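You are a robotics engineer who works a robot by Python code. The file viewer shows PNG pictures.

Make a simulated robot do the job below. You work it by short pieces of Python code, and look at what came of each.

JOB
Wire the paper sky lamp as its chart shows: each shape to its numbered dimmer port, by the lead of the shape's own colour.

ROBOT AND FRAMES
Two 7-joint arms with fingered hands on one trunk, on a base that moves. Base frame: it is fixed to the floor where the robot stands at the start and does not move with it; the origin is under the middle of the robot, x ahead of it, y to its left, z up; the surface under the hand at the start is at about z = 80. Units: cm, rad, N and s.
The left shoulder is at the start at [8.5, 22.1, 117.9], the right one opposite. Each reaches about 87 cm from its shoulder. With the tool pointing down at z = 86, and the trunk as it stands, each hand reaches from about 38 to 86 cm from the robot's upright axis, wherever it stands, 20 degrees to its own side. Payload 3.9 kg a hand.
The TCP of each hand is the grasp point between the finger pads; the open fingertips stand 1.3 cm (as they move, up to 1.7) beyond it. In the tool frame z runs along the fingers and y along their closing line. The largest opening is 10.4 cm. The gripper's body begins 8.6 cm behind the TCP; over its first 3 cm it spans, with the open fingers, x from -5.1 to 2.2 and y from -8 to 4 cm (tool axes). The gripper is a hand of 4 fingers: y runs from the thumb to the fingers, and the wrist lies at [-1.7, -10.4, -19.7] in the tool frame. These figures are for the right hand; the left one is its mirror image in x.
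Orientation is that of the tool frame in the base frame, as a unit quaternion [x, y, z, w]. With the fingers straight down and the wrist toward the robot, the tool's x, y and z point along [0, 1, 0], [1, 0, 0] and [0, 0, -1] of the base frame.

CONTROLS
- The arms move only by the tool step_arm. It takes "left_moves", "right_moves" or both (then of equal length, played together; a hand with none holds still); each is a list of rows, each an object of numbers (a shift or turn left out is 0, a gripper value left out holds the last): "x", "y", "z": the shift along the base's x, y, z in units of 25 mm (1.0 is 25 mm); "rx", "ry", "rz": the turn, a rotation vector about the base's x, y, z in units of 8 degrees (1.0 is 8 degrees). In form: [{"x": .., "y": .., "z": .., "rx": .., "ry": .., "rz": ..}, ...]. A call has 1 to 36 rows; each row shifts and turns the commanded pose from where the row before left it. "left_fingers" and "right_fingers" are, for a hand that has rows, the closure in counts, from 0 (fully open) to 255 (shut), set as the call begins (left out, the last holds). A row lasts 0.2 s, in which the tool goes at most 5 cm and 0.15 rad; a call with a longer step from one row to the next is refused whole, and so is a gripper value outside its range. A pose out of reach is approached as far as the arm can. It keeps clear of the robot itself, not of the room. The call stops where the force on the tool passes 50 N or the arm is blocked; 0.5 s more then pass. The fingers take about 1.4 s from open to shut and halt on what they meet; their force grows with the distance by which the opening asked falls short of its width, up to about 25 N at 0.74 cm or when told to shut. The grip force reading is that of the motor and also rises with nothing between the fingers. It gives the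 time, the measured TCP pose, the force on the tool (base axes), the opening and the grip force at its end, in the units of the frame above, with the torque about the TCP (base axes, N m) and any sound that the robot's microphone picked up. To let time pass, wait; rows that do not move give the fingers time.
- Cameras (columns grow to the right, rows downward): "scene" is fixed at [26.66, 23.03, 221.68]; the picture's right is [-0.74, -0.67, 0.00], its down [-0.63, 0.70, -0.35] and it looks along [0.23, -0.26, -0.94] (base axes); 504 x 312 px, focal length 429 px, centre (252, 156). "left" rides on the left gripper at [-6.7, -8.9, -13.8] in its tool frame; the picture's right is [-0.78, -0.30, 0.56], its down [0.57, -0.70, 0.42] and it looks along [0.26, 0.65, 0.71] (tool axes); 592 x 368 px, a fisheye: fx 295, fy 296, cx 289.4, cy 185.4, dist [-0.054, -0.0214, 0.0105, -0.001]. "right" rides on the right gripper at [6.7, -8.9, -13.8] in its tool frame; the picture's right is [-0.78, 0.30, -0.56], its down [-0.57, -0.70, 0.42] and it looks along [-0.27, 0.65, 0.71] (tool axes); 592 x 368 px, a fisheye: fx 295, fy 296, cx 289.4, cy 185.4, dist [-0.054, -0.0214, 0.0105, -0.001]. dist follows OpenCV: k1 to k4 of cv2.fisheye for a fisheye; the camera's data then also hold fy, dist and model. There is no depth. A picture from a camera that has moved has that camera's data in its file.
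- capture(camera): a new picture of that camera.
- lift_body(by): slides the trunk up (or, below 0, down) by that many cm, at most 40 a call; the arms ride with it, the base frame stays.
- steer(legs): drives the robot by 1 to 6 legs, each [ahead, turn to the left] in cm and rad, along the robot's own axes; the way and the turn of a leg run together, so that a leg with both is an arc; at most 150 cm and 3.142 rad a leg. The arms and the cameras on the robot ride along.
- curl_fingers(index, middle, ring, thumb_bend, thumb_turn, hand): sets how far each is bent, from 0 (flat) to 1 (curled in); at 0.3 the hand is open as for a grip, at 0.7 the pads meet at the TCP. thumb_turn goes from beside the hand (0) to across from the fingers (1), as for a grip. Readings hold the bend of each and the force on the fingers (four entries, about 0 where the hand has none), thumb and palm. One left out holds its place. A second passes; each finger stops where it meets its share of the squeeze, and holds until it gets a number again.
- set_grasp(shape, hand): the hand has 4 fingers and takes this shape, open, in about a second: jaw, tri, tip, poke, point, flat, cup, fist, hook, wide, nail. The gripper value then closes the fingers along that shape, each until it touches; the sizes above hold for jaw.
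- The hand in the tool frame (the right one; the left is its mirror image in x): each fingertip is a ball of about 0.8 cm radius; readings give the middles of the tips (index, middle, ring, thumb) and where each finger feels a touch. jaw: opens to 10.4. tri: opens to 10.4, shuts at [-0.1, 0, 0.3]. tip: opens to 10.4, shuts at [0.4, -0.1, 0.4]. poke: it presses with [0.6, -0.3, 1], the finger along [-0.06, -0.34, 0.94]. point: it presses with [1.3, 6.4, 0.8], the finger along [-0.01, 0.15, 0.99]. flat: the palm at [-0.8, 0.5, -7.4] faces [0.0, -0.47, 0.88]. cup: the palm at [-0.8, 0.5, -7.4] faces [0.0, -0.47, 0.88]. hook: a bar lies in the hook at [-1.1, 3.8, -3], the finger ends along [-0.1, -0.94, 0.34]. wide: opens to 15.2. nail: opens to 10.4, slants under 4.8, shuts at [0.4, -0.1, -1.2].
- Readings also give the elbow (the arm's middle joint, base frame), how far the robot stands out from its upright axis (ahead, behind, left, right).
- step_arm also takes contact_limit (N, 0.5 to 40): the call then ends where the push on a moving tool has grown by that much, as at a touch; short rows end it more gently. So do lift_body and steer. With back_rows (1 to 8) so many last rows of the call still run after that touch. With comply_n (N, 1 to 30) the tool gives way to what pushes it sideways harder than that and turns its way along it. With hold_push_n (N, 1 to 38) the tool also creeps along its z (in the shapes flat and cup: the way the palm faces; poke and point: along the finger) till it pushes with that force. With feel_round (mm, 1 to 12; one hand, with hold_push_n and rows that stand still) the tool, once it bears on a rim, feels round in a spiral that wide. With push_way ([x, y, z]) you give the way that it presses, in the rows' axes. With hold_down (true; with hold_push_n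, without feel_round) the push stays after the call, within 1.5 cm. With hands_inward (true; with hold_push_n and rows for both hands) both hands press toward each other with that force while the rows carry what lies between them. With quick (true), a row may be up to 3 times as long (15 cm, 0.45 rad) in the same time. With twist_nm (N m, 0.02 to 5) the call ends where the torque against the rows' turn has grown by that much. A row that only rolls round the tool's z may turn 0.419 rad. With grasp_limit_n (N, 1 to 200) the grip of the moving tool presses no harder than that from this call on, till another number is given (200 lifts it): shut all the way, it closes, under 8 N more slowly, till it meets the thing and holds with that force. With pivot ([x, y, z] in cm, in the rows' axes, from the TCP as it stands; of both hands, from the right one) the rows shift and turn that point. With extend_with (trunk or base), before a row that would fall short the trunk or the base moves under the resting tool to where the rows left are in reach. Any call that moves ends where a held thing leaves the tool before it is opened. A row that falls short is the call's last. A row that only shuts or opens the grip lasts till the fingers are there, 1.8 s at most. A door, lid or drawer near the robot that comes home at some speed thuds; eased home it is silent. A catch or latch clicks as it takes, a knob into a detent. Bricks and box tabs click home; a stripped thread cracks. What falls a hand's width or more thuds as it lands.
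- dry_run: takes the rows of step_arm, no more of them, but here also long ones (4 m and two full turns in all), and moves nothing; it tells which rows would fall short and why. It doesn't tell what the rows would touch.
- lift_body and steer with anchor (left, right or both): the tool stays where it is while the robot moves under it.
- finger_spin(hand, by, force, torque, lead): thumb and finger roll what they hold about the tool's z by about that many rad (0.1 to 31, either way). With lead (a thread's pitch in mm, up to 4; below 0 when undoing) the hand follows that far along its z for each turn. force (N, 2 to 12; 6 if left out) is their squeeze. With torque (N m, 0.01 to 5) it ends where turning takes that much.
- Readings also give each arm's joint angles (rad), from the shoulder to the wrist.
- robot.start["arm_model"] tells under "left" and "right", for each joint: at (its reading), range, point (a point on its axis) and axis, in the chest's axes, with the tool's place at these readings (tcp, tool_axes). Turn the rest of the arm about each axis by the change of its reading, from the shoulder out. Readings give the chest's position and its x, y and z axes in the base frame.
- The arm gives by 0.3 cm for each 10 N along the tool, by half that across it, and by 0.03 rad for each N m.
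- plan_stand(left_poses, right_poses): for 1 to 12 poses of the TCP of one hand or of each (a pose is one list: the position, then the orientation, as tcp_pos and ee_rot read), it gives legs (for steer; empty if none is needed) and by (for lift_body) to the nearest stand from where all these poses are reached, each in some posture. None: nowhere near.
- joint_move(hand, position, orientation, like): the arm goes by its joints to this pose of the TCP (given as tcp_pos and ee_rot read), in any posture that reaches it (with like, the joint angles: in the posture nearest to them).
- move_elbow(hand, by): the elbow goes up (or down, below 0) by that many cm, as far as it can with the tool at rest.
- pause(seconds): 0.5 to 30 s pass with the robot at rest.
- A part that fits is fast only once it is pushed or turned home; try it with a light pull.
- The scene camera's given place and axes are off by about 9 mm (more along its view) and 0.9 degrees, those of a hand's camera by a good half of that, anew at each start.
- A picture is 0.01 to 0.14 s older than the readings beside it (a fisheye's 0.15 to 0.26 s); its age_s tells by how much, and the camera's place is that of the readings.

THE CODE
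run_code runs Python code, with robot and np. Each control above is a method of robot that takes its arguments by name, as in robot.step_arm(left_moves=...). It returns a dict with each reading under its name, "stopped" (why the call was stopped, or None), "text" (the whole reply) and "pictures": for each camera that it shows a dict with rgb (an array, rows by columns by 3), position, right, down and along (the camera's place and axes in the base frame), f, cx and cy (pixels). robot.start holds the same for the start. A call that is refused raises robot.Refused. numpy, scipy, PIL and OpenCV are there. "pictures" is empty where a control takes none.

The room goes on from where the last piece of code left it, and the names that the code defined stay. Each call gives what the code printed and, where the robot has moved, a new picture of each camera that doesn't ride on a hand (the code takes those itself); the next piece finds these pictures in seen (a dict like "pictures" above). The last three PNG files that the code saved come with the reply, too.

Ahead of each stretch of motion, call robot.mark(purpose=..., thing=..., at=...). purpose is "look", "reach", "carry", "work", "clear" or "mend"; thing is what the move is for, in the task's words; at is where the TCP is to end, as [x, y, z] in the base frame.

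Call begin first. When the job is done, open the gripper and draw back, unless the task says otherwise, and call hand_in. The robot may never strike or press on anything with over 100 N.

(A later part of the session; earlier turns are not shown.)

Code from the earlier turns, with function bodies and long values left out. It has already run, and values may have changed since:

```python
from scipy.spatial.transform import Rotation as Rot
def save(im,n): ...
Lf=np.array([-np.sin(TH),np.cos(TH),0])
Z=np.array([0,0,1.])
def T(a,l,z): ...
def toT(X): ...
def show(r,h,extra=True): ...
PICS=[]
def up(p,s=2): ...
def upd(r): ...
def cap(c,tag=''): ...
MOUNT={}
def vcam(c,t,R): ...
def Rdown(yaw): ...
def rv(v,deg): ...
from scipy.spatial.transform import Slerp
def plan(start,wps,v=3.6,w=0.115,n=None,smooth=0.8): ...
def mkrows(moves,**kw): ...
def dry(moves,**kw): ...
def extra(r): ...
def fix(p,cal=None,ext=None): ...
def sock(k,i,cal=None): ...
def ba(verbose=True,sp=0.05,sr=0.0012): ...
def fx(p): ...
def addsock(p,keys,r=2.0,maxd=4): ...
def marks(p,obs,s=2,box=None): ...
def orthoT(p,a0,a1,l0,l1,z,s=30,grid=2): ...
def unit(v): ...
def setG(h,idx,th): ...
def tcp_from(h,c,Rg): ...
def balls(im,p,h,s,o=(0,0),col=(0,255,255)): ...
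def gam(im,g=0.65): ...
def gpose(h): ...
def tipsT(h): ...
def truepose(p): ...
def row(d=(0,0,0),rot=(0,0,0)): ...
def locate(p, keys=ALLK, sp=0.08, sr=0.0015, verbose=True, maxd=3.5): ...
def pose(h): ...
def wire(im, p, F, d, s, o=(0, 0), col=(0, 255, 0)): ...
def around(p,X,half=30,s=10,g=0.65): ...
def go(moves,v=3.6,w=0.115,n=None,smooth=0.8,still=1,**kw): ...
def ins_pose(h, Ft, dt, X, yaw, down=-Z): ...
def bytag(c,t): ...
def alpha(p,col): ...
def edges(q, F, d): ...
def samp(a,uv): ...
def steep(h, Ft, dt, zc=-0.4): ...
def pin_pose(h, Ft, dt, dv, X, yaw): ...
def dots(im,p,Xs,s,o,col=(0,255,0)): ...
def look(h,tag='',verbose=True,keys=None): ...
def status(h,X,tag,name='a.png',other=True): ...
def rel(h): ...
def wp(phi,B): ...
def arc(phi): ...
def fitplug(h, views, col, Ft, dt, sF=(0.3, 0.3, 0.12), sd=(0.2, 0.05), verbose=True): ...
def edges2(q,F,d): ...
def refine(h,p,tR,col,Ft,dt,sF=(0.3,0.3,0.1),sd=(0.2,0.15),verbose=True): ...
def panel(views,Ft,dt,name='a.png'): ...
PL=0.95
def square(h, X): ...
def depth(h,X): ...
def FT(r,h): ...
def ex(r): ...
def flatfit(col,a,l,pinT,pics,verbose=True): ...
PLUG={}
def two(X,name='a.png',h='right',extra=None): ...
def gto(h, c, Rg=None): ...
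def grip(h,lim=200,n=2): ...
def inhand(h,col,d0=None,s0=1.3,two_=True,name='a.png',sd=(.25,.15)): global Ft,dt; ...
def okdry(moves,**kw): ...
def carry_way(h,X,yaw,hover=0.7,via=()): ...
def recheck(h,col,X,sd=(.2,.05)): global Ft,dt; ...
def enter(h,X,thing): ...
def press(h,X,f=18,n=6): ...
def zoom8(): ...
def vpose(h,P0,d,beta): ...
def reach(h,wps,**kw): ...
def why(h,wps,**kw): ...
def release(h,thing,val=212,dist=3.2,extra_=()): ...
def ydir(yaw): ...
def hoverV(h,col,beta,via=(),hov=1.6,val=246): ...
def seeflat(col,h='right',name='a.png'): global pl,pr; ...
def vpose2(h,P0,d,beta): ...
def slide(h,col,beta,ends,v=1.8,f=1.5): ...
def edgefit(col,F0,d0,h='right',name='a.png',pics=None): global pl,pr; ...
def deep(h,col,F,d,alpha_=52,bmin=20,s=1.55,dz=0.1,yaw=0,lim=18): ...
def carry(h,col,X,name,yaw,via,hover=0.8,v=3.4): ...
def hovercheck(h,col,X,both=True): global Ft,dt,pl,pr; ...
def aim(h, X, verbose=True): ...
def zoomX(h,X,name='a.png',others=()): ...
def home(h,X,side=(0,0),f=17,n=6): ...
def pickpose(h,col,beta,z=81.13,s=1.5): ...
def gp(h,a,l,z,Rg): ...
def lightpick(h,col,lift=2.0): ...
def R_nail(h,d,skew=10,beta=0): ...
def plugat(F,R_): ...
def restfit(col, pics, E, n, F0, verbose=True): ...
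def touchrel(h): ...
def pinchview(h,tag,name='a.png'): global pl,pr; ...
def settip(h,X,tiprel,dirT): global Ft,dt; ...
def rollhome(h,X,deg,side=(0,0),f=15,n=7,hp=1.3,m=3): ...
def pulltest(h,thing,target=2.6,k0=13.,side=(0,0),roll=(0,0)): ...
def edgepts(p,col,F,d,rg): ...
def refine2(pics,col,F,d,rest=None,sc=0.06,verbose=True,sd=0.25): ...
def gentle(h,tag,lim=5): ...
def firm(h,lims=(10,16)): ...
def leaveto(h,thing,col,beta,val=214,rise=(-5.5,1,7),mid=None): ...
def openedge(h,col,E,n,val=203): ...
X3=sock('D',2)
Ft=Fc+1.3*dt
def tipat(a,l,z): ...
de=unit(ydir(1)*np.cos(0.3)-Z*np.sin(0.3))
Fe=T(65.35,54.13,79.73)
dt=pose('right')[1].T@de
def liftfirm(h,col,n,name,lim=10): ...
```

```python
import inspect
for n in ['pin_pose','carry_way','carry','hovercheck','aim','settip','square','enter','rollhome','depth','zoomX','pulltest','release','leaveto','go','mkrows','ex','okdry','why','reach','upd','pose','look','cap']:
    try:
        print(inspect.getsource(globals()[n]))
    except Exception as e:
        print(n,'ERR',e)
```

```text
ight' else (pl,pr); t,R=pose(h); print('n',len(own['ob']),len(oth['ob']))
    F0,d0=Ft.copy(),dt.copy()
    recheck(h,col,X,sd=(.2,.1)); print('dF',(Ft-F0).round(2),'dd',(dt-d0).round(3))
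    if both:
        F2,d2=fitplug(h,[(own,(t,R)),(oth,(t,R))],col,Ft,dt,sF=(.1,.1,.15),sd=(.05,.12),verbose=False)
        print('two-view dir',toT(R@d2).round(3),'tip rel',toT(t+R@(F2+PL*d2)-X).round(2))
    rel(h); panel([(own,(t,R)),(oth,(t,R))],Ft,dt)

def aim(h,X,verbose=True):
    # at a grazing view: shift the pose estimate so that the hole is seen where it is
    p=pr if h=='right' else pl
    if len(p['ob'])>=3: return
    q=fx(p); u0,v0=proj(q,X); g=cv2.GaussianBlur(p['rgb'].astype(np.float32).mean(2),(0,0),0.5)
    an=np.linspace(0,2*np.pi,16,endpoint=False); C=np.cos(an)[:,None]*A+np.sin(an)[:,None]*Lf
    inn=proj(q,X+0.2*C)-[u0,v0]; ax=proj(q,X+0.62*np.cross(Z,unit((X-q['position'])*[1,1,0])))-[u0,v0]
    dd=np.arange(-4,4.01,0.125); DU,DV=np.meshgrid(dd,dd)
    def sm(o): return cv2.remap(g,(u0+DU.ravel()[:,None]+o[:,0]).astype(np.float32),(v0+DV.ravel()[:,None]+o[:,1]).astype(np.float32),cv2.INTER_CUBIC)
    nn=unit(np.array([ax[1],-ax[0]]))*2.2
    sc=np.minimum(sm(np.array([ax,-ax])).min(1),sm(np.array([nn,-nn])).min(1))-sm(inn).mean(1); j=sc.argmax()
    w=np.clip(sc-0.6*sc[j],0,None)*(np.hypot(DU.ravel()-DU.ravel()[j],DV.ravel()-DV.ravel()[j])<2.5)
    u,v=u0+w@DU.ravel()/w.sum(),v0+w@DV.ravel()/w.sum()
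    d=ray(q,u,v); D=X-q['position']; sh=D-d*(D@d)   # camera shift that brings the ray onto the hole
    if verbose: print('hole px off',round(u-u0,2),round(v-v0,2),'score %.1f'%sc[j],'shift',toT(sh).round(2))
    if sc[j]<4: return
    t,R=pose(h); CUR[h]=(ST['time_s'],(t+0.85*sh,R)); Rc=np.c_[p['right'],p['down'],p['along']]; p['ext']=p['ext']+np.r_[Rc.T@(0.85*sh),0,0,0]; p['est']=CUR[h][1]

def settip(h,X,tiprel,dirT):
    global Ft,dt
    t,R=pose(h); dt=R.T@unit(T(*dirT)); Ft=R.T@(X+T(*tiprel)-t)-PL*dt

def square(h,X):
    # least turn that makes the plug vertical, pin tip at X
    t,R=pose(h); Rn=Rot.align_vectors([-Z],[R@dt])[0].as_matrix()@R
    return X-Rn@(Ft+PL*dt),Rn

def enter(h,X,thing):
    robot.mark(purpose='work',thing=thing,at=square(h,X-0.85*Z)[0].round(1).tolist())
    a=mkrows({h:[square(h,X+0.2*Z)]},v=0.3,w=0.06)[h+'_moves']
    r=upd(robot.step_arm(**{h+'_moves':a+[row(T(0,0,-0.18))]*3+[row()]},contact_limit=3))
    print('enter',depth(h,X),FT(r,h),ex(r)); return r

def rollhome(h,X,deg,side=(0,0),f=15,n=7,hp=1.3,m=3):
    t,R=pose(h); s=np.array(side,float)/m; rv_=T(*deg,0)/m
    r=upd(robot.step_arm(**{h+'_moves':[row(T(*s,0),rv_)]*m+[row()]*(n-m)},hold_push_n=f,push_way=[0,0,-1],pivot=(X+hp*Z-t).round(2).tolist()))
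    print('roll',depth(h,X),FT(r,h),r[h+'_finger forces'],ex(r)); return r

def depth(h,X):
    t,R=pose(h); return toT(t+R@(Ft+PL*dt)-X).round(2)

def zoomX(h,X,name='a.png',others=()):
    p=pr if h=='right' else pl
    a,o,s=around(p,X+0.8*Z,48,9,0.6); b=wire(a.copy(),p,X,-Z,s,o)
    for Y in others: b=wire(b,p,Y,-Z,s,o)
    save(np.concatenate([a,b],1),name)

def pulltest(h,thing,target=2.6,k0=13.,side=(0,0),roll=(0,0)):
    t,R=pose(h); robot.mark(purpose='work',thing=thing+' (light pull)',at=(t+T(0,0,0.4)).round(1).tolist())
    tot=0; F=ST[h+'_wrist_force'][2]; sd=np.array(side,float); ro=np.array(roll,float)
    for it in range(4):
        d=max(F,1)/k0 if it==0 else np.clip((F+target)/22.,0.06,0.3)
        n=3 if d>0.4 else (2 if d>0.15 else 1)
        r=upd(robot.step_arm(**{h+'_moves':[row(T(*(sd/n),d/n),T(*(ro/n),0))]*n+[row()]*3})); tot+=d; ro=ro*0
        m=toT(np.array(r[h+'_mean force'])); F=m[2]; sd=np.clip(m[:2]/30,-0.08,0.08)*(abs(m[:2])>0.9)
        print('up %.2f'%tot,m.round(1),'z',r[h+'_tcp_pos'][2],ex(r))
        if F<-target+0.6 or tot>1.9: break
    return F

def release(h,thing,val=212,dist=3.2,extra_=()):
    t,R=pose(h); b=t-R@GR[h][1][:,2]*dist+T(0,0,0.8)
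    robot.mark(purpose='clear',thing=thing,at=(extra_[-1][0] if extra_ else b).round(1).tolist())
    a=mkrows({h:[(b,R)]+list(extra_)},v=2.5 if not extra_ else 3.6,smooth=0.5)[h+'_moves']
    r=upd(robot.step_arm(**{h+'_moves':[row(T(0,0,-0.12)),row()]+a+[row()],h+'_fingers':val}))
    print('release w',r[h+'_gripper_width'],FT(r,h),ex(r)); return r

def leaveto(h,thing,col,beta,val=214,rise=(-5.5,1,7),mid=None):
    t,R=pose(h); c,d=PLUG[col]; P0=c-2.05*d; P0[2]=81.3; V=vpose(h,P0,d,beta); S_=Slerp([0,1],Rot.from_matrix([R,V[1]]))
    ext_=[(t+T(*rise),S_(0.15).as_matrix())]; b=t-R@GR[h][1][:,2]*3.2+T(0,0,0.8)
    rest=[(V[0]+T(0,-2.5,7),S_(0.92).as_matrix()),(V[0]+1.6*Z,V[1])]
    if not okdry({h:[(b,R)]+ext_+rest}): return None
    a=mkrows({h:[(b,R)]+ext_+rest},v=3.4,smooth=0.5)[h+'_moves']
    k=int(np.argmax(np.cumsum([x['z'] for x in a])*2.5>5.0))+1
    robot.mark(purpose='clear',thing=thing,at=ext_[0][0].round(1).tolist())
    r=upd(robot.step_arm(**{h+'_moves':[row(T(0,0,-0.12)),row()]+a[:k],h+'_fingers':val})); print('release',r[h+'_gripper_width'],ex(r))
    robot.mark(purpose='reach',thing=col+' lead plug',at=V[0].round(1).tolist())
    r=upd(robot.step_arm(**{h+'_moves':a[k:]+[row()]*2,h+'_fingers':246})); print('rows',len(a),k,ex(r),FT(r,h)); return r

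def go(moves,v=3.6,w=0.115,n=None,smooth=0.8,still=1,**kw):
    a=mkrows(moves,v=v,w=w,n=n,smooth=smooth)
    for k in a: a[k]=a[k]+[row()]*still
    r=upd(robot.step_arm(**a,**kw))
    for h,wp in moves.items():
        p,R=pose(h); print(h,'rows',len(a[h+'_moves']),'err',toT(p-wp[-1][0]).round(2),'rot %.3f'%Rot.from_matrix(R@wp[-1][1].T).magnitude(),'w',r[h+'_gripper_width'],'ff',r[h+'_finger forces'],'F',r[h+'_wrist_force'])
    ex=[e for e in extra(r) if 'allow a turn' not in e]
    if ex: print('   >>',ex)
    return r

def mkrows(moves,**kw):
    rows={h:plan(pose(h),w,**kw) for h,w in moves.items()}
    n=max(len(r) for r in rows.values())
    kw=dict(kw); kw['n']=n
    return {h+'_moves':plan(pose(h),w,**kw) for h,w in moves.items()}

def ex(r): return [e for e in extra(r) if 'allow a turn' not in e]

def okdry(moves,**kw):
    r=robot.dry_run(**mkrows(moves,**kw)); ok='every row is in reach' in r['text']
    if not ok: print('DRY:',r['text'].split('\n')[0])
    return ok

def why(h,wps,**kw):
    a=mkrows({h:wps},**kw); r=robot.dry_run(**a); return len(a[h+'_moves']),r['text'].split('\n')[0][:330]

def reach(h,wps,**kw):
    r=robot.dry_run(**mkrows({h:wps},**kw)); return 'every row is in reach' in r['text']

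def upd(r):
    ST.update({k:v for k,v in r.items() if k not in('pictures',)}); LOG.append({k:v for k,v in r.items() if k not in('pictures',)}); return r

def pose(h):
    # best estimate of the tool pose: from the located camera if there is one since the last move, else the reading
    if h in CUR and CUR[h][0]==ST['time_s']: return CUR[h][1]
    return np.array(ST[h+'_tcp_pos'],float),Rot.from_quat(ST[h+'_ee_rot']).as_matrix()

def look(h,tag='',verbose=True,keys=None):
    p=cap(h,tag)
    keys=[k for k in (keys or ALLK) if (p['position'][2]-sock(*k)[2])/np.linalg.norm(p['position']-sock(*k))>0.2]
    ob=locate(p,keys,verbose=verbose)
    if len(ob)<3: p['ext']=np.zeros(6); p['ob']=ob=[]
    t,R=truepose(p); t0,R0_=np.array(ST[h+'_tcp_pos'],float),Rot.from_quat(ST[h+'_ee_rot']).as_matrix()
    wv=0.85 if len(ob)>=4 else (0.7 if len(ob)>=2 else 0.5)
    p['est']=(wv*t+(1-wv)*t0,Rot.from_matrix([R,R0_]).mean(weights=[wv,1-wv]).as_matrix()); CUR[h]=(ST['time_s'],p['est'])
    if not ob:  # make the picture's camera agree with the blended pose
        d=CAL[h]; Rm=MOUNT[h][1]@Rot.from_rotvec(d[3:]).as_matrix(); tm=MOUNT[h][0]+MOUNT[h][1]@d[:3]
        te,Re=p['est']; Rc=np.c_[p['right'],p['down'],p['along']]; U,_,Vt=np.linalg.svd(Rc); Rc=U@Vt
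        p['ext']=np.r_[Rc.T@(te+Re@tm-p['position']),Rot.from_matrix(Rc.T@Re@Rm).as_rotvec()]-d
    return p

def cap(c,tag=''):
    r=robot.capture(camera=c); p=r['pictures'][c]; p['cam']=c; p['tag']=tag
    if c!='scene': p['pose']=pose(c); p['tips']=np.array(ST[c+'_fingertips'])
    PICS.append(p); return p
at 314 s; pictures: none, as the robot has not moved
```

```python
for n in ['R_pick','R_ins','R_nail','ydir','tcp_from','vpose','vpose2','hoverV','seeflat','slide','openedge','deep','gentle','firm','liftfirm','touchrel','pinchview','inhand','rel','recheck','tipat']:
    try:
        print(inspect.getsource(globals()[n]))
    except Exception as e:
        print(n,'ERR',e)
print(PLUG)
print(Ft,dt)
show()
```

```text
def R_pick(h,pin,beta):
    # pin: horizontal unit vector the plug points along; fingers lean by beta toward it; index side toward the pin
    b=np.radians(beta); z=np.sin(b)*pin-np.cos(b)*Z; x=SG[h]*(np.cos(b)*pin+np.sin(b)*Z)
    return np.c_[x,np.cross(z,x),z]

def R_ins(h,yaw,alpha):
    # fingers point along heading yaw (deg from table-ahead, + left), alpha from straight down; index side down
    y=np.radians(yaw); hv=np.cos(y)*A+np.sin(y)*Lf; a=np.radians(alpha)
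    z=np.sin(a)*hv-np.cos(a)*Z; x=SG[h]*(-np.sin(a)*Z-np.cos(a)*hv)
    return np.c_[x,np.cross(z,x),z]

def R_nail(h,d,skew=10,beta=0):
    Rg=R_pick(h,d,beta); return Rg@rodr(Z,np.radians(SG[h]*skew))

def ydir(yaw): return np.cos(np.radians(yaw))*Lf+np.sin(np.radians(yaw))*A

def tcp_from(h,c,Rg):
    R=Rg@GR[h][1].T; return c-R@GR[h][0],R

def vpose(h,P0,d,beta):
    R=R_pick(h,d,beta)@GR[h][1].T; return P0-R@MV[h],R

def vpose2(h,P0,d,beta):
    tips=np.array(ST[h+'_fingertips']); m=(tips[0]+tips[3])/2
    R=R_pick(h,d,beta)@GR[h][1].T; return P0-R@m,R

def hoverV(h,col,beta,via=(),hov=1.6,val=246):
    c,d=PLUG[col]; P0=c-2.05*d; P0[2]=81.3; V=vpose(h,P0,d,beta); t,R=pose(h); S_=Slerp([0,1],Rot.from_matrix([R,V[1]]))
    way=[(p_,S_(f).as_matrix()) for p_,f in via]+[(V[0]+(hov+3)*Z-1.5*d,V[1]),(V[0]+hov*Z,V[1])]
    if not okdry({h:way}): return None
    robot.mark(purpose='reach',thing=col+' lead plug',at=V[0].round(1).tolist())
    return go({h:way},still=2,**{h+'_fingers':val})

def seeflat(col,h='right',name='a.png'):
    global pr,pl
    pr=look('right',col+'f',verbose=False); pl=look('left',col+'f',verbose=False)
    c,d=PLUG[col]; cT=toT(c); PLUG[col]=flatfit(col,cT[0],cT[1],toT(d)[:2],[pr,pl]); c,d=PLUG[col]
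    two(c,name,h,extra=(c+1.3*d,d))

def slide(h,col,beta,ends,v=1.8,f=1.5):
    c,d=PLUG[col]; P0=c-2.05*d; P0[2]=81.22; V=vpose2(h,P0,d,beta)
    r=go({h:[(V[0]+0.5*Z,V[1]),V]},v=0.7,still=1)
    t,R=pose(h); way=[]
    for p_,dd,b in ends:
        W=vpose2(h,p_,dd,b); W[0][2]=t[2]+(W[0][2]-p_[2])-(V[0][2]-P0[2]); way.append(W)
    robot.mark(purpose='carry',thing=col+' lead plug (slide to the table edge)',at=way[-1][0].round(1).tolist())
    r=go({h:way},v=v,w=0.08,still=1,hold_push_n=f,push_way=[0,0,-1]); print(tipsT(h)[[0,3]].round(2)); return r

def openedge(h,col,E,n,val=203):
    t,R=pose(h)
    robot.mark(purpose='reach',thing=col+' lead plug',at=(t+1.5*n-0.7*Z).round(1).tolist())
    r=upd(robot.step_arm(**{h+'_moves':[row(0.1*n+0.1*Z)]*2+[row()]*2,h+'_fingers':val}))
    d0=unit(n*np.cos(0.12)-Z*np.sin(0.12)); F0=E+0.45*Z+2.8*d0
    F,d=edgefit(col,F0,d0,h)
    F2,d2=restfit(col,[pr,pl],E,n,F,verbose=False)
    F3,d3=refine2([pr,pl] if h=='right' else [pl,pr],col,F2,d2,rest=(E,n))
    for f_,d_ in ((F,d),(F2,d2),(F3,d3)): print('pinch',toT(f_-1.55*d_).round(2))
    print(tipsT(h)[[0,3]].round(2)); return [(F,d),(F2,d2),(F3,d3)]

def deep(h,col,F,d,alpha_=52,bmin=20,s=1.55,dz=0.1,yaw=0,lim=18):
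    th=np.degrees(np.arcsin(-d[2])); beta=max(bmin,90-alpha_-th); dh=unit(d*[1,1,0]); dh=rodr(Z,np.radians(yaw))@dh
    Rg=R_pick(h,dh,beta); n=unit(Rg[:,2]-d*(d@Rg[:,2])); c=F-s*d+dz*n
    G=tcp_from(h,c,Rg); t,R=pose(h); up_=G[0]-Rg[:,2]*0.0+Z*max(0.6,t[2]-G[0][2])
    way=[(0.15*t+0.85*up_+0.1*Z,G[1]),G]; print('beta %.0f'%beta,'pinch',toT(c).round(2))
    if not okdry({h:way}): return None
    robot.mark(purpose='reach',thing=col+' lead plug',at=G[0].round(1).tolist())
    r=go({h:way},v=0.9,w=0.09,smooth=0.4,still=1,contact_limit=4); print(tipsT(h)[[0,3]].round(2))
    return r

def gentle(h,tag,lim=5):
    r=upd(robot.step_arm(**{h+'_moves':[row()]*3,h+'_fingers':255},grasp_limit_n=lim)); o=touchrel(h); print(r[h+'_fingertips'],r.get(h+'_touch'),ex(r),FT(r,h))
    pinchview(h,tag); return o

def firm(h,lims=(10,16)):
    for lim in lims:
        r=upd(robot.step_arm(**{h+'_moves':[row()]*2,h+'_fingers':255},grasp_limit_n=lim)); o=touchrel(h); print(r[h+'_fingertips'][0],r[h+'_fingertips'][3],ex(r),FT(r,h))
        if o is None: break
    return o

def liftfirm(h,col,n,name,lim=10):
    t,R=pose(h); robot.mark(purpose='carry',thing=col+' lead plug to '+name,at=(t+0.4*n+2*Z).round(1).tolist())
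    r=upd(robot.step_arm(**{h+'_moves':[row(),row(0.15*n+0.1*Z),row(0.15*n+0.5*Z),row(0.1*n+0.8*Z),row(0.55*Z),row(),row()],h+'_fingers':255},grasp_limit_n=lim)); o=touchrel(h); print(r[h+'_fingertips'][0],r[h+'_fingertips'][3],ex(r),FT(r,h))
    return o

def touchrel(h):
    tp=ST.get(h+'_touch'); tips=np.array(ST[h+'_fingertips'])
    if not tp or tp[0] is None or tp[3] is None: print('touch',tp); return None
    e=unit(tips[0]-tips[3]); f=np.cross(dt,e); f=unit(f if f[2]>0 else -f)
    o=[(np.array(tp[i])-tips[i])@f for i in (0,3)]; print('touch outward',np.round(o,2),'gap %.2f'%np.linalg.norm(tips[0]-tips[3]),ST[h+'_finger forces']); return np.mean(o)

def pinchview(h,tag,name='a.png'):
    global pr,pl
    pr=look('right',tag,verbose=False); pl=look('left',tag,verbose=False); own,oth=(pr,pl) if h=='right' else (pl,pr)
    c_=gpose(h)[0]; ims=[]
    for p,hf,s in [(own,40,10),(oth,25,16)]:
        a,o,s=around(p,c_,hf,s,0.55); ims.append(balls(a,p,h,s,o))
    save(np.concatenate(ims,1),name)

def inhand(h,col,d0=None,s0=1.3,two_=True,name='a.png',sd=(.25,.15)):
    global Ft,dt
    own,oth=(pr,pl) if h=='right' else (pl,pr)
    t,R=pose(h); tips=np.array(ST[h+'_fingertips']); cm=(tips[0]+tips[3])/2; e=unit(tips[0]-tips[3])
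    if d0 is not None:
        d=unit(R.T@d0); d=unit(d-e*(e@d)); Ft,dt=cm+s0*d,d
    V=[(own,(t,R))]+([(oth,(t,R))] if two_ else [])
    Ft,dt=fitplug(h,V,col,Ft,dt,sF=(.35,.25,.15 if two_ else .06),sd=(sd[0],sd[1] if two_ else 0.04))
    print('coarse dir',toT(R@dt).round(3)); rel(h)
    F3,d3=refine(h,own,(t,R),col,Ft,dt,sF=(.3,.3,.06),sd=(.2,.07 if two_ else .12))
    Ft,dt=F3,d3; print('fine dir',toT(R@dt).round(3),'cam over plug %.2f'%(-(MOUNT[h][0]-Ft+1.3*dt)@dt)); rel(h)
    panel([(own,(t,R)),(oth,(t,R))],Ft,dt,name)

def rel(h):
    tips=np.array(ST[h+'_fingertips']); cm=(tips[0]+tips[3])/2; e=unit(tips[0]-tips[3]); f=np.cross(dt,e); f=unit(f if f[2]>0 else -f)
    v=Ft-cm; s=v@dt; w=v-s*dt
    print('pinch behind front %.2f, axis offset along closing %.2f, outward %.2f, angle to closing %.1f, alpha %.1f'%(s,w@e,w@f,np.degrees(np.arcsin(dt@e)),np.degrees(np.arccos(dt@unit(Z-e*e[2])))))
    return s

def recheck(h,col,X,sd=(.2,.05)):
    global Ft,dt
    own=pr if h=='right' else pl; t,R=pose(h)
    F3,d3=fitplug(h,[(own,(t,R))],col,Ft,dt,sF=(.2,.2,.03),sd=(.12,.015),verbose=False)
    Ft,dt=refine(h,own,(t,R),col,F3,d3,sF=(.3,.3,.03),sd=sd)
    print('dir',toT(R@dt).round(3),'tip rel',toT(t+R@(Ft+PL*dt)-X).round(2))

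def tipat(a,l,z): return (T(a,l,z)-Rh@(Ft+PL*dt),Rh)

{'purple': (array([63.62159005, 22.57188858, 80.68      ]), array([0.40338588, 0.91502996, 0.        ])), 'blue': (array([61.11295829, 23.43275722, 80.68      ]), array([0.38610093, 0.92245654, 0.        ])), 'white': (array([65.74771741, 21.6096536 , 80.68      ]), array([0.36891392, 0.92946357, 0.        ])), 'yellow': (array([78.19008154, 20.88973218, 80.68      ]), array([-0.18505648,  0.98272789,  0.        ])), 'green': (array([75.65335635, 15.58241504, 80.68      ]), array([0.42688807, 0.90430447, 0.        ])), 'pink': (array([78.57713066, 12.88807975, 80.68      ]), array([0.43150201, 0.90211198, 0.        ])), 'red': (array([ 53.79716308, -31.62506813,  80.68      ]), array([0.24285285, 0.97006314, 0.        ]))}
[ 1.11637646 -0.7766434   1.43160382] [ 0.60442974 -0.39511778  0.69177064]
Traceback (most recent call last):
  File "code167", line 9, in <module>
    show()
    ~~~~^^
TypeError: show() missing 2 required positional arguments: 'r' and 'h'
at 314 s; pictures: none, as the robot has not moved
```

```python
ps=cap('scene','s'); 
import PIL.Image as I
I.fromarray(ps['rgb']).resize((1512,936),I.LANCZOS).save('a.png')
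pr=look('right','y0',verbose=False); pl=look('left','y0',verbose=False)
I.fromarray(np.concatenate([pr['rgb'],pl['rgb']],0)).resize((1184,1472),I.LANCZOS).save('b.png')
print(toT(pose('right')[0]),toT(pose('left')[0]))
```

```text
[65.22795247 52.63863611 82.18914813] [57.19615191 64.10499294 90.72997324]
at 314 s; pictures: a.png, b.png
```

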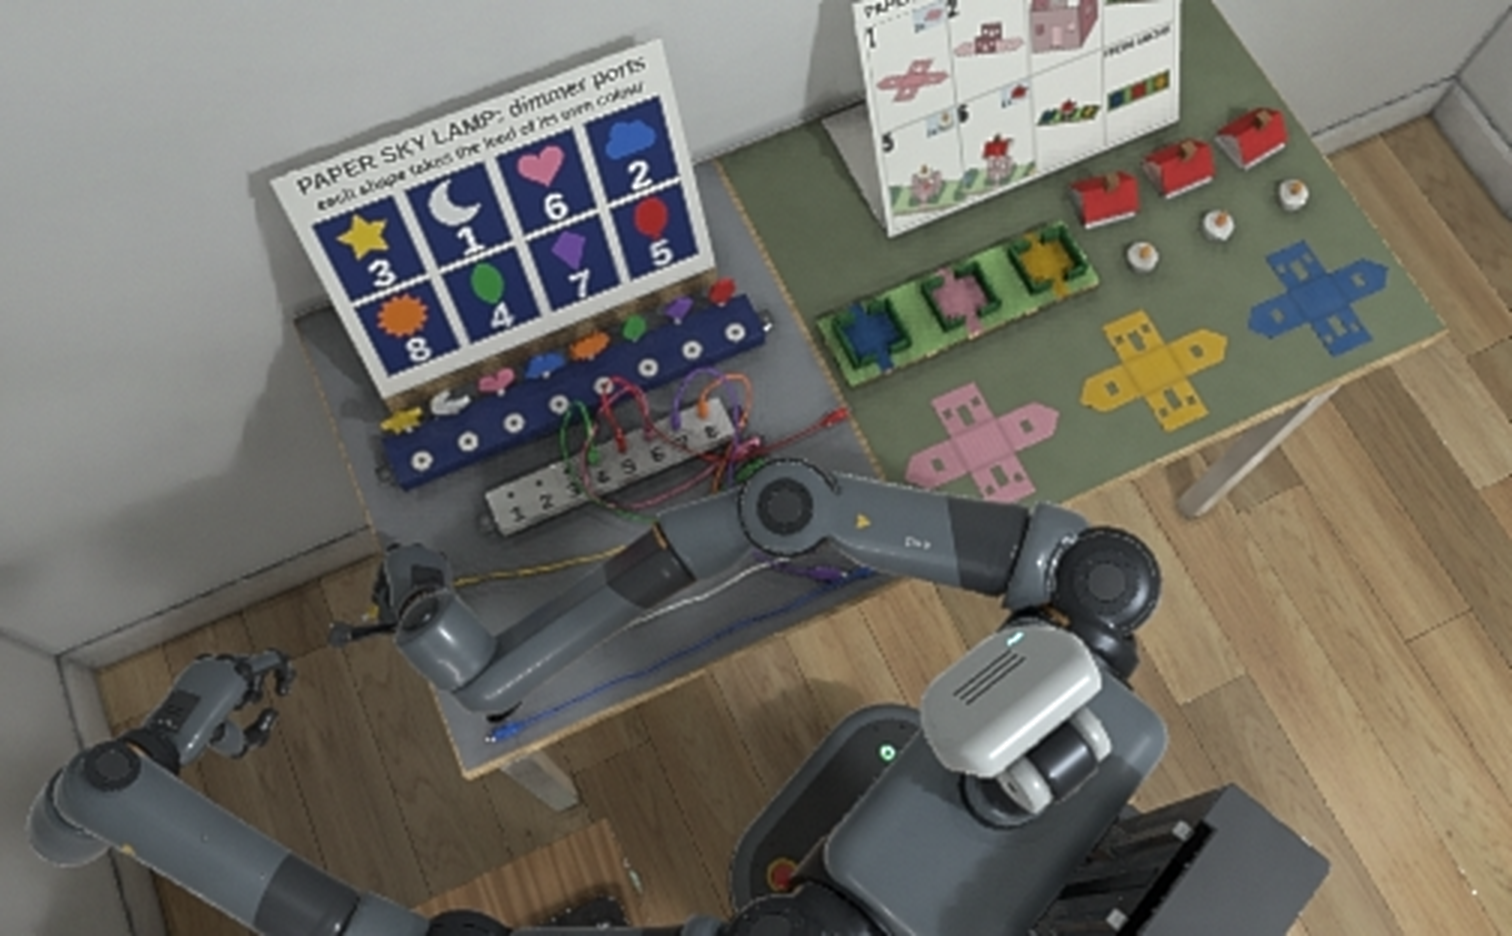

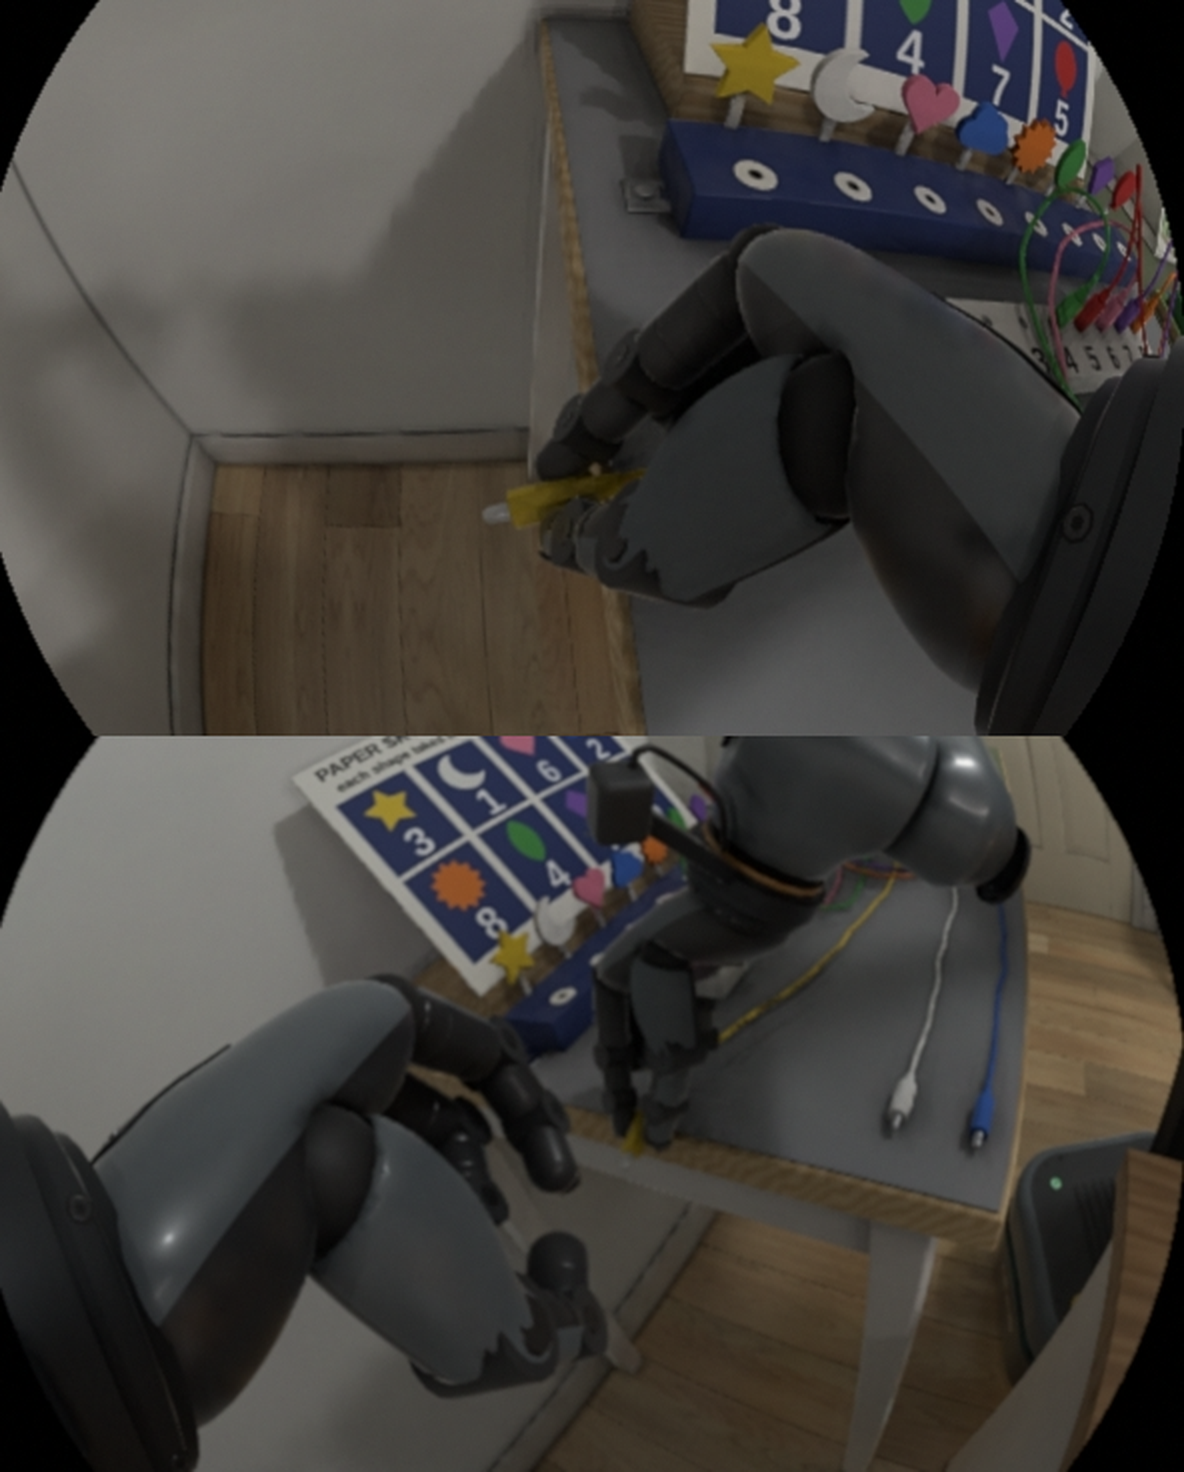

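```python
h='right'
t,R=pose(h); H=pin_pose('right',Ft,dt,dt,X3+0.8*Z,-10); Rh=H[1]; S_=Slerp([0,1],Rot.from_matrix([R,Rh]))
way=[(T(64,47,88),S_(0.3).as_matrix()),(T(66,37,90),S_(0.85).as_matrix()),tipat(70,33,84.6),tipat(69.8,31,83.0)]
print([toT(w[0]).round(1) for w in way], why(h,way))
if okdry({h:way}):
    robot.mark(purpose='carry',thing='yellow lead plug to dimmer port 3',at=way[-1][0].round(1).tolist())
    r=go({h:way},v=3.4,smooth=0.6,still=2); touchrel(h)
    hovercheck(h,'yellow',X3)
    a,o,s=around(pr,X3+0.8*Z,70,7,0.6); b,o2,s2=around(pl,X3+0.8*Z,49,10,0.6)
    save(np.concatenate([a,b],1),'b.png')
```

```text
[array([64., 47., 88.]), array([66., 37., 90.]), array([69.9, 33. , 87.5]), array([69.7, 31. , 85.9])] (19, 'every row is in reach')
right rows 21 err [0.16 0.07 0.05] rot 0.004 w 0.0 ff [10.4, 0.0, 0.1, 0.0, 10.4, 0.0] F [0.0, -0.3, 0.5]
touch outward [-0.05 -0.03] gap 2.25 [10.4, 0.0, 0.1, 0.0, 10.4, 0.0]
n 0 4
refine [ 0.102  0.038  0.001 -0.023 -0.196  0.098] n [17, 13, 2] med 0.96
dir [-0.194 -0.005 -0.981] tip rel [-1.55  2.3   0.56]
dF [ 0.1  -0.2  -0.13] dd [ 0.097 -0.073 -0.155]
two-view dir [-0.162 -0.03  -0.986] tip rel [-1.41  2.29  0.55]
pinch behind front 1.53, axis offset along closing -0.01, outward 0.08, angle to closing -2.0, alpha 57.1
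at 318 s; pictures: scene, a.png, b.png
```

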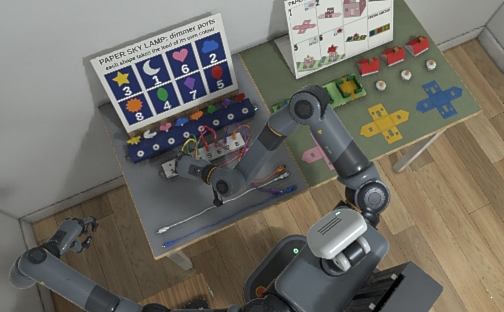

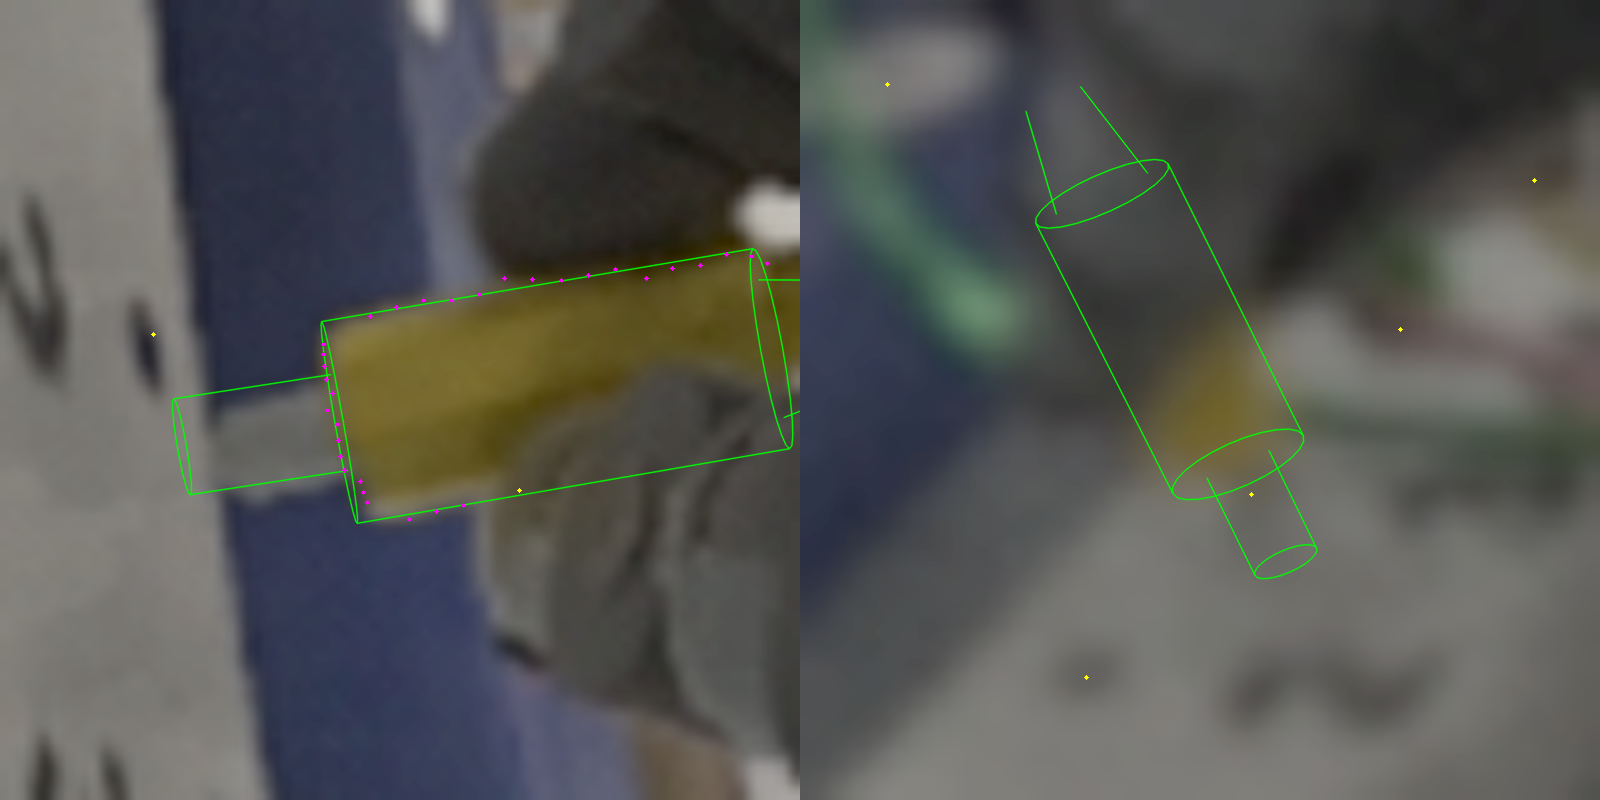

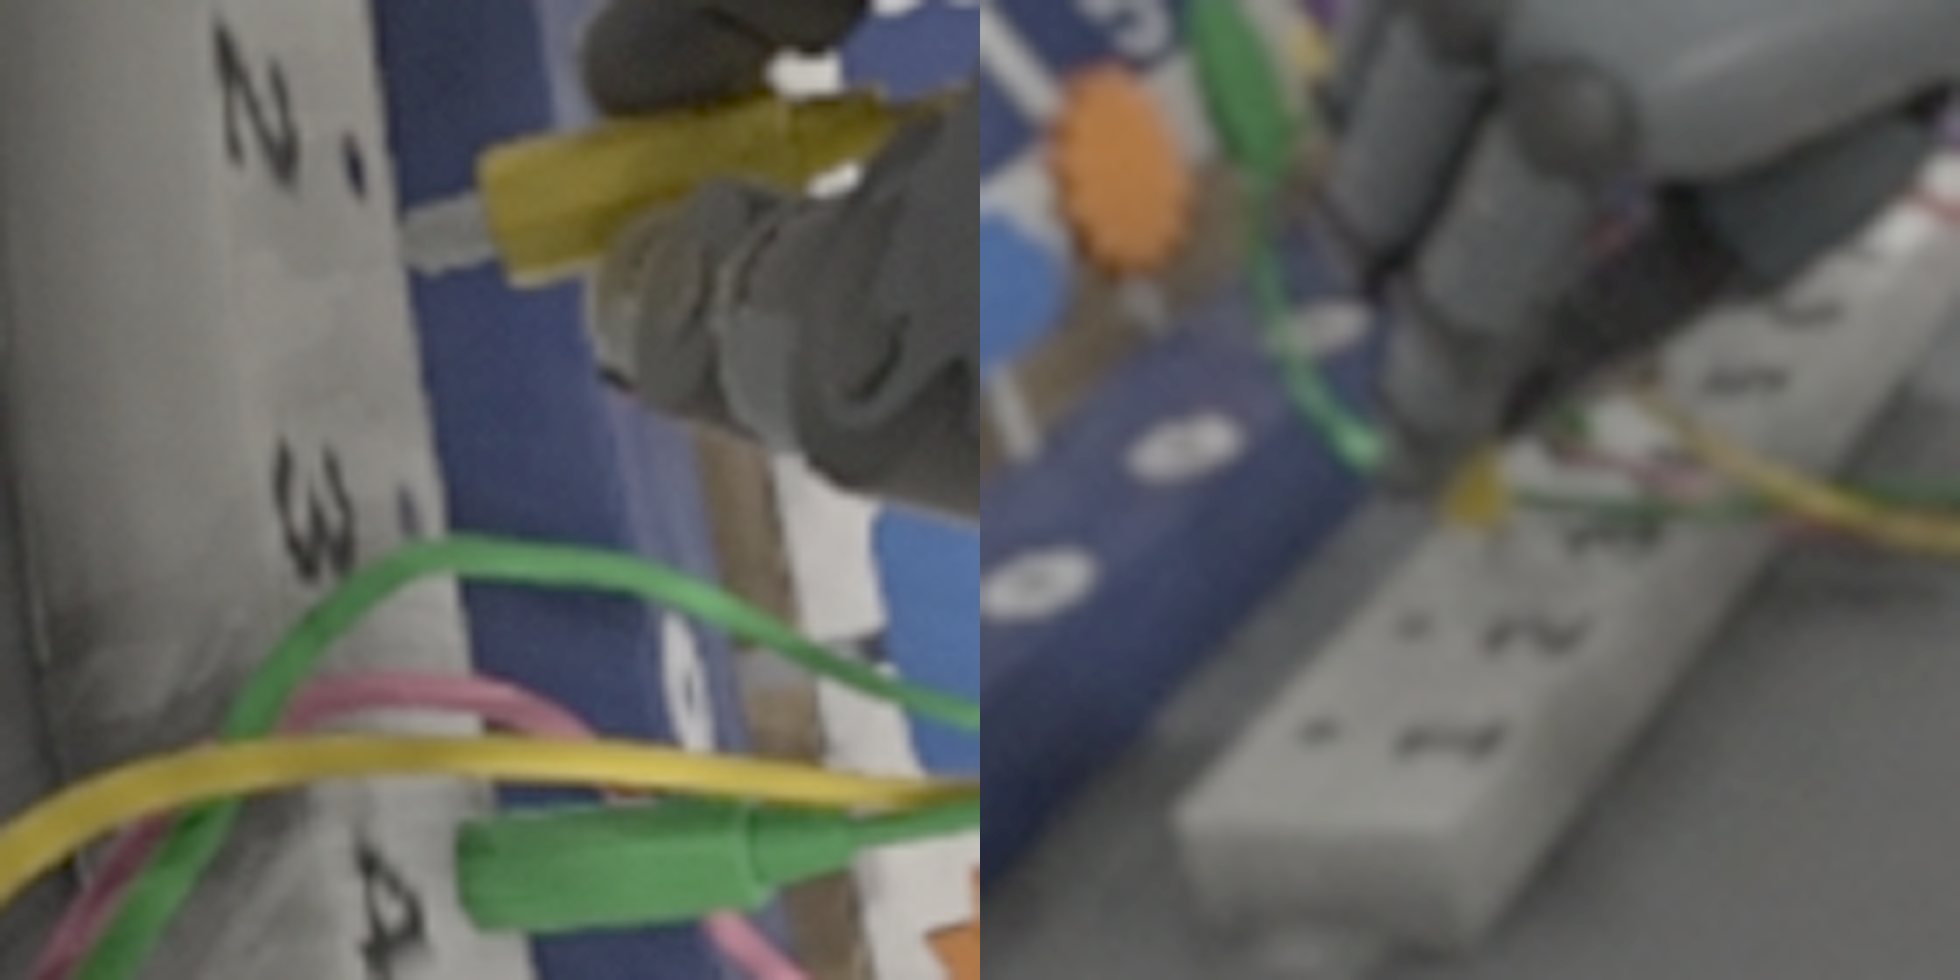

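```python
t,R=pose(h)
settip(h,X3,(-1.45,2.28,0.55),(-0.17,-0.02,-0.985)); rel(h)
for f in (0,0.5,1):
    Rn=Slerp([0,1],Rot.from_matrix([R,square(h,X3)[1]]))(f).as_matrix(); tt=X3-0.95*Z-Rn@(Ft+PL*dt)
    print(f,'cam',toT(tt+Rn@MOUNT[h][0]).round(1),'dir',toT(Rn@dt).round(2))
for i,p in enumerate(PICS[-80:]):
    if p['cam']=='right' and p['position'][2]<86: print(p['tag'],toT(p['position']).round(1))
```

```text
pinch behind front 1.53, axis offset along closing 0.01, outward 0.12, angle to closing -2.7, alpha 55.6
0 cam [54.1 24.9 86.4] dir [-0.17 -0.02 -0.99]
0.5 cam [53.7 24.9 84.9] dir [-0.09 -0.01 -1.  ]
1 cam [53.5 24.9 83.3] dir [-0. -0. -1.]
r5e [53.8 17.2 85.1]
g4b [53.6 21.1 84.7]
g4c [53.6 21.1 84.1]
g4d [53.4 21.2 83.3]
g4e [53.5 21.1 83.9]
at 318 s; pictures: none, as the robot has not moved
```

```python
t,R=pose(h); Rh=Slerp([0,1],Rot.from_matrix([R,square(h,X3)[1]]))(0.85).as_matrix()
H=(X3+0.7*Z-Rh@(Ft+PL*dt),Rh)
way=[tipat(69.4,29.3,82.66),tipat(68.9,26.8,82.62),tipat(68.4,25,82.62),tipat(68.7,25.6,83.5),tipat(70.2,27.9,83.5),H]
print(why(h,way,v=1.0))
robot.mark(purpose='carry',thing='yellow lead plug to dimmer port 3 (brushing the green lead aside)',at=H[0].round(1).tolist())
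r=go({h:way},v=1.0,w=0.08,smooth=0.3,still=2,contact_limit=3); touchrel(h)
hovercheck(h,'yellow',X3)
a,o,s=around(pr,X3+0.8*Z,70,7,0.6); b,o2,s2=around(pl,X3+0.8*Z,49,10,0.6)
save(np.concatenate([a,b],1),'b.png')
```

```text
(13, 'every row is in reach')
right rows 15 err [-0.17 -0.04  0.02] rot 0.005 w 0.0 ff [10.4, 0.0, 0.0, 0.0, 10.4, 0.0] F [-0.1, 0.3, 0.6]
touch outward [ 0.02 -0.05] gap 2.25 [10.4, 0.0, 0.0, 0.0, 10.4, 0.0]
n 0 4
refine [-0.027 -0.131 -0.004  0.063  0.134 -1.327] n [13, 13, 4] med 1.07
dir [ 0.129 -0.094 -0.987] tip rel [ 0.16 -0.07  0.79]
dF [-0.11  0.1   0.11] dd [-0.134 -0.021  0.118]
two-view dir [ 0.067 -0.085 -0.994] tip rel [ 0.11 -0.12  0.81]
pinch behind front 1.48, axis offset along closing 0.16, outward 0.03, angle to closing -6.6, alpha 46.4
at 323 s; pictures: scene, a.png, b.png
```

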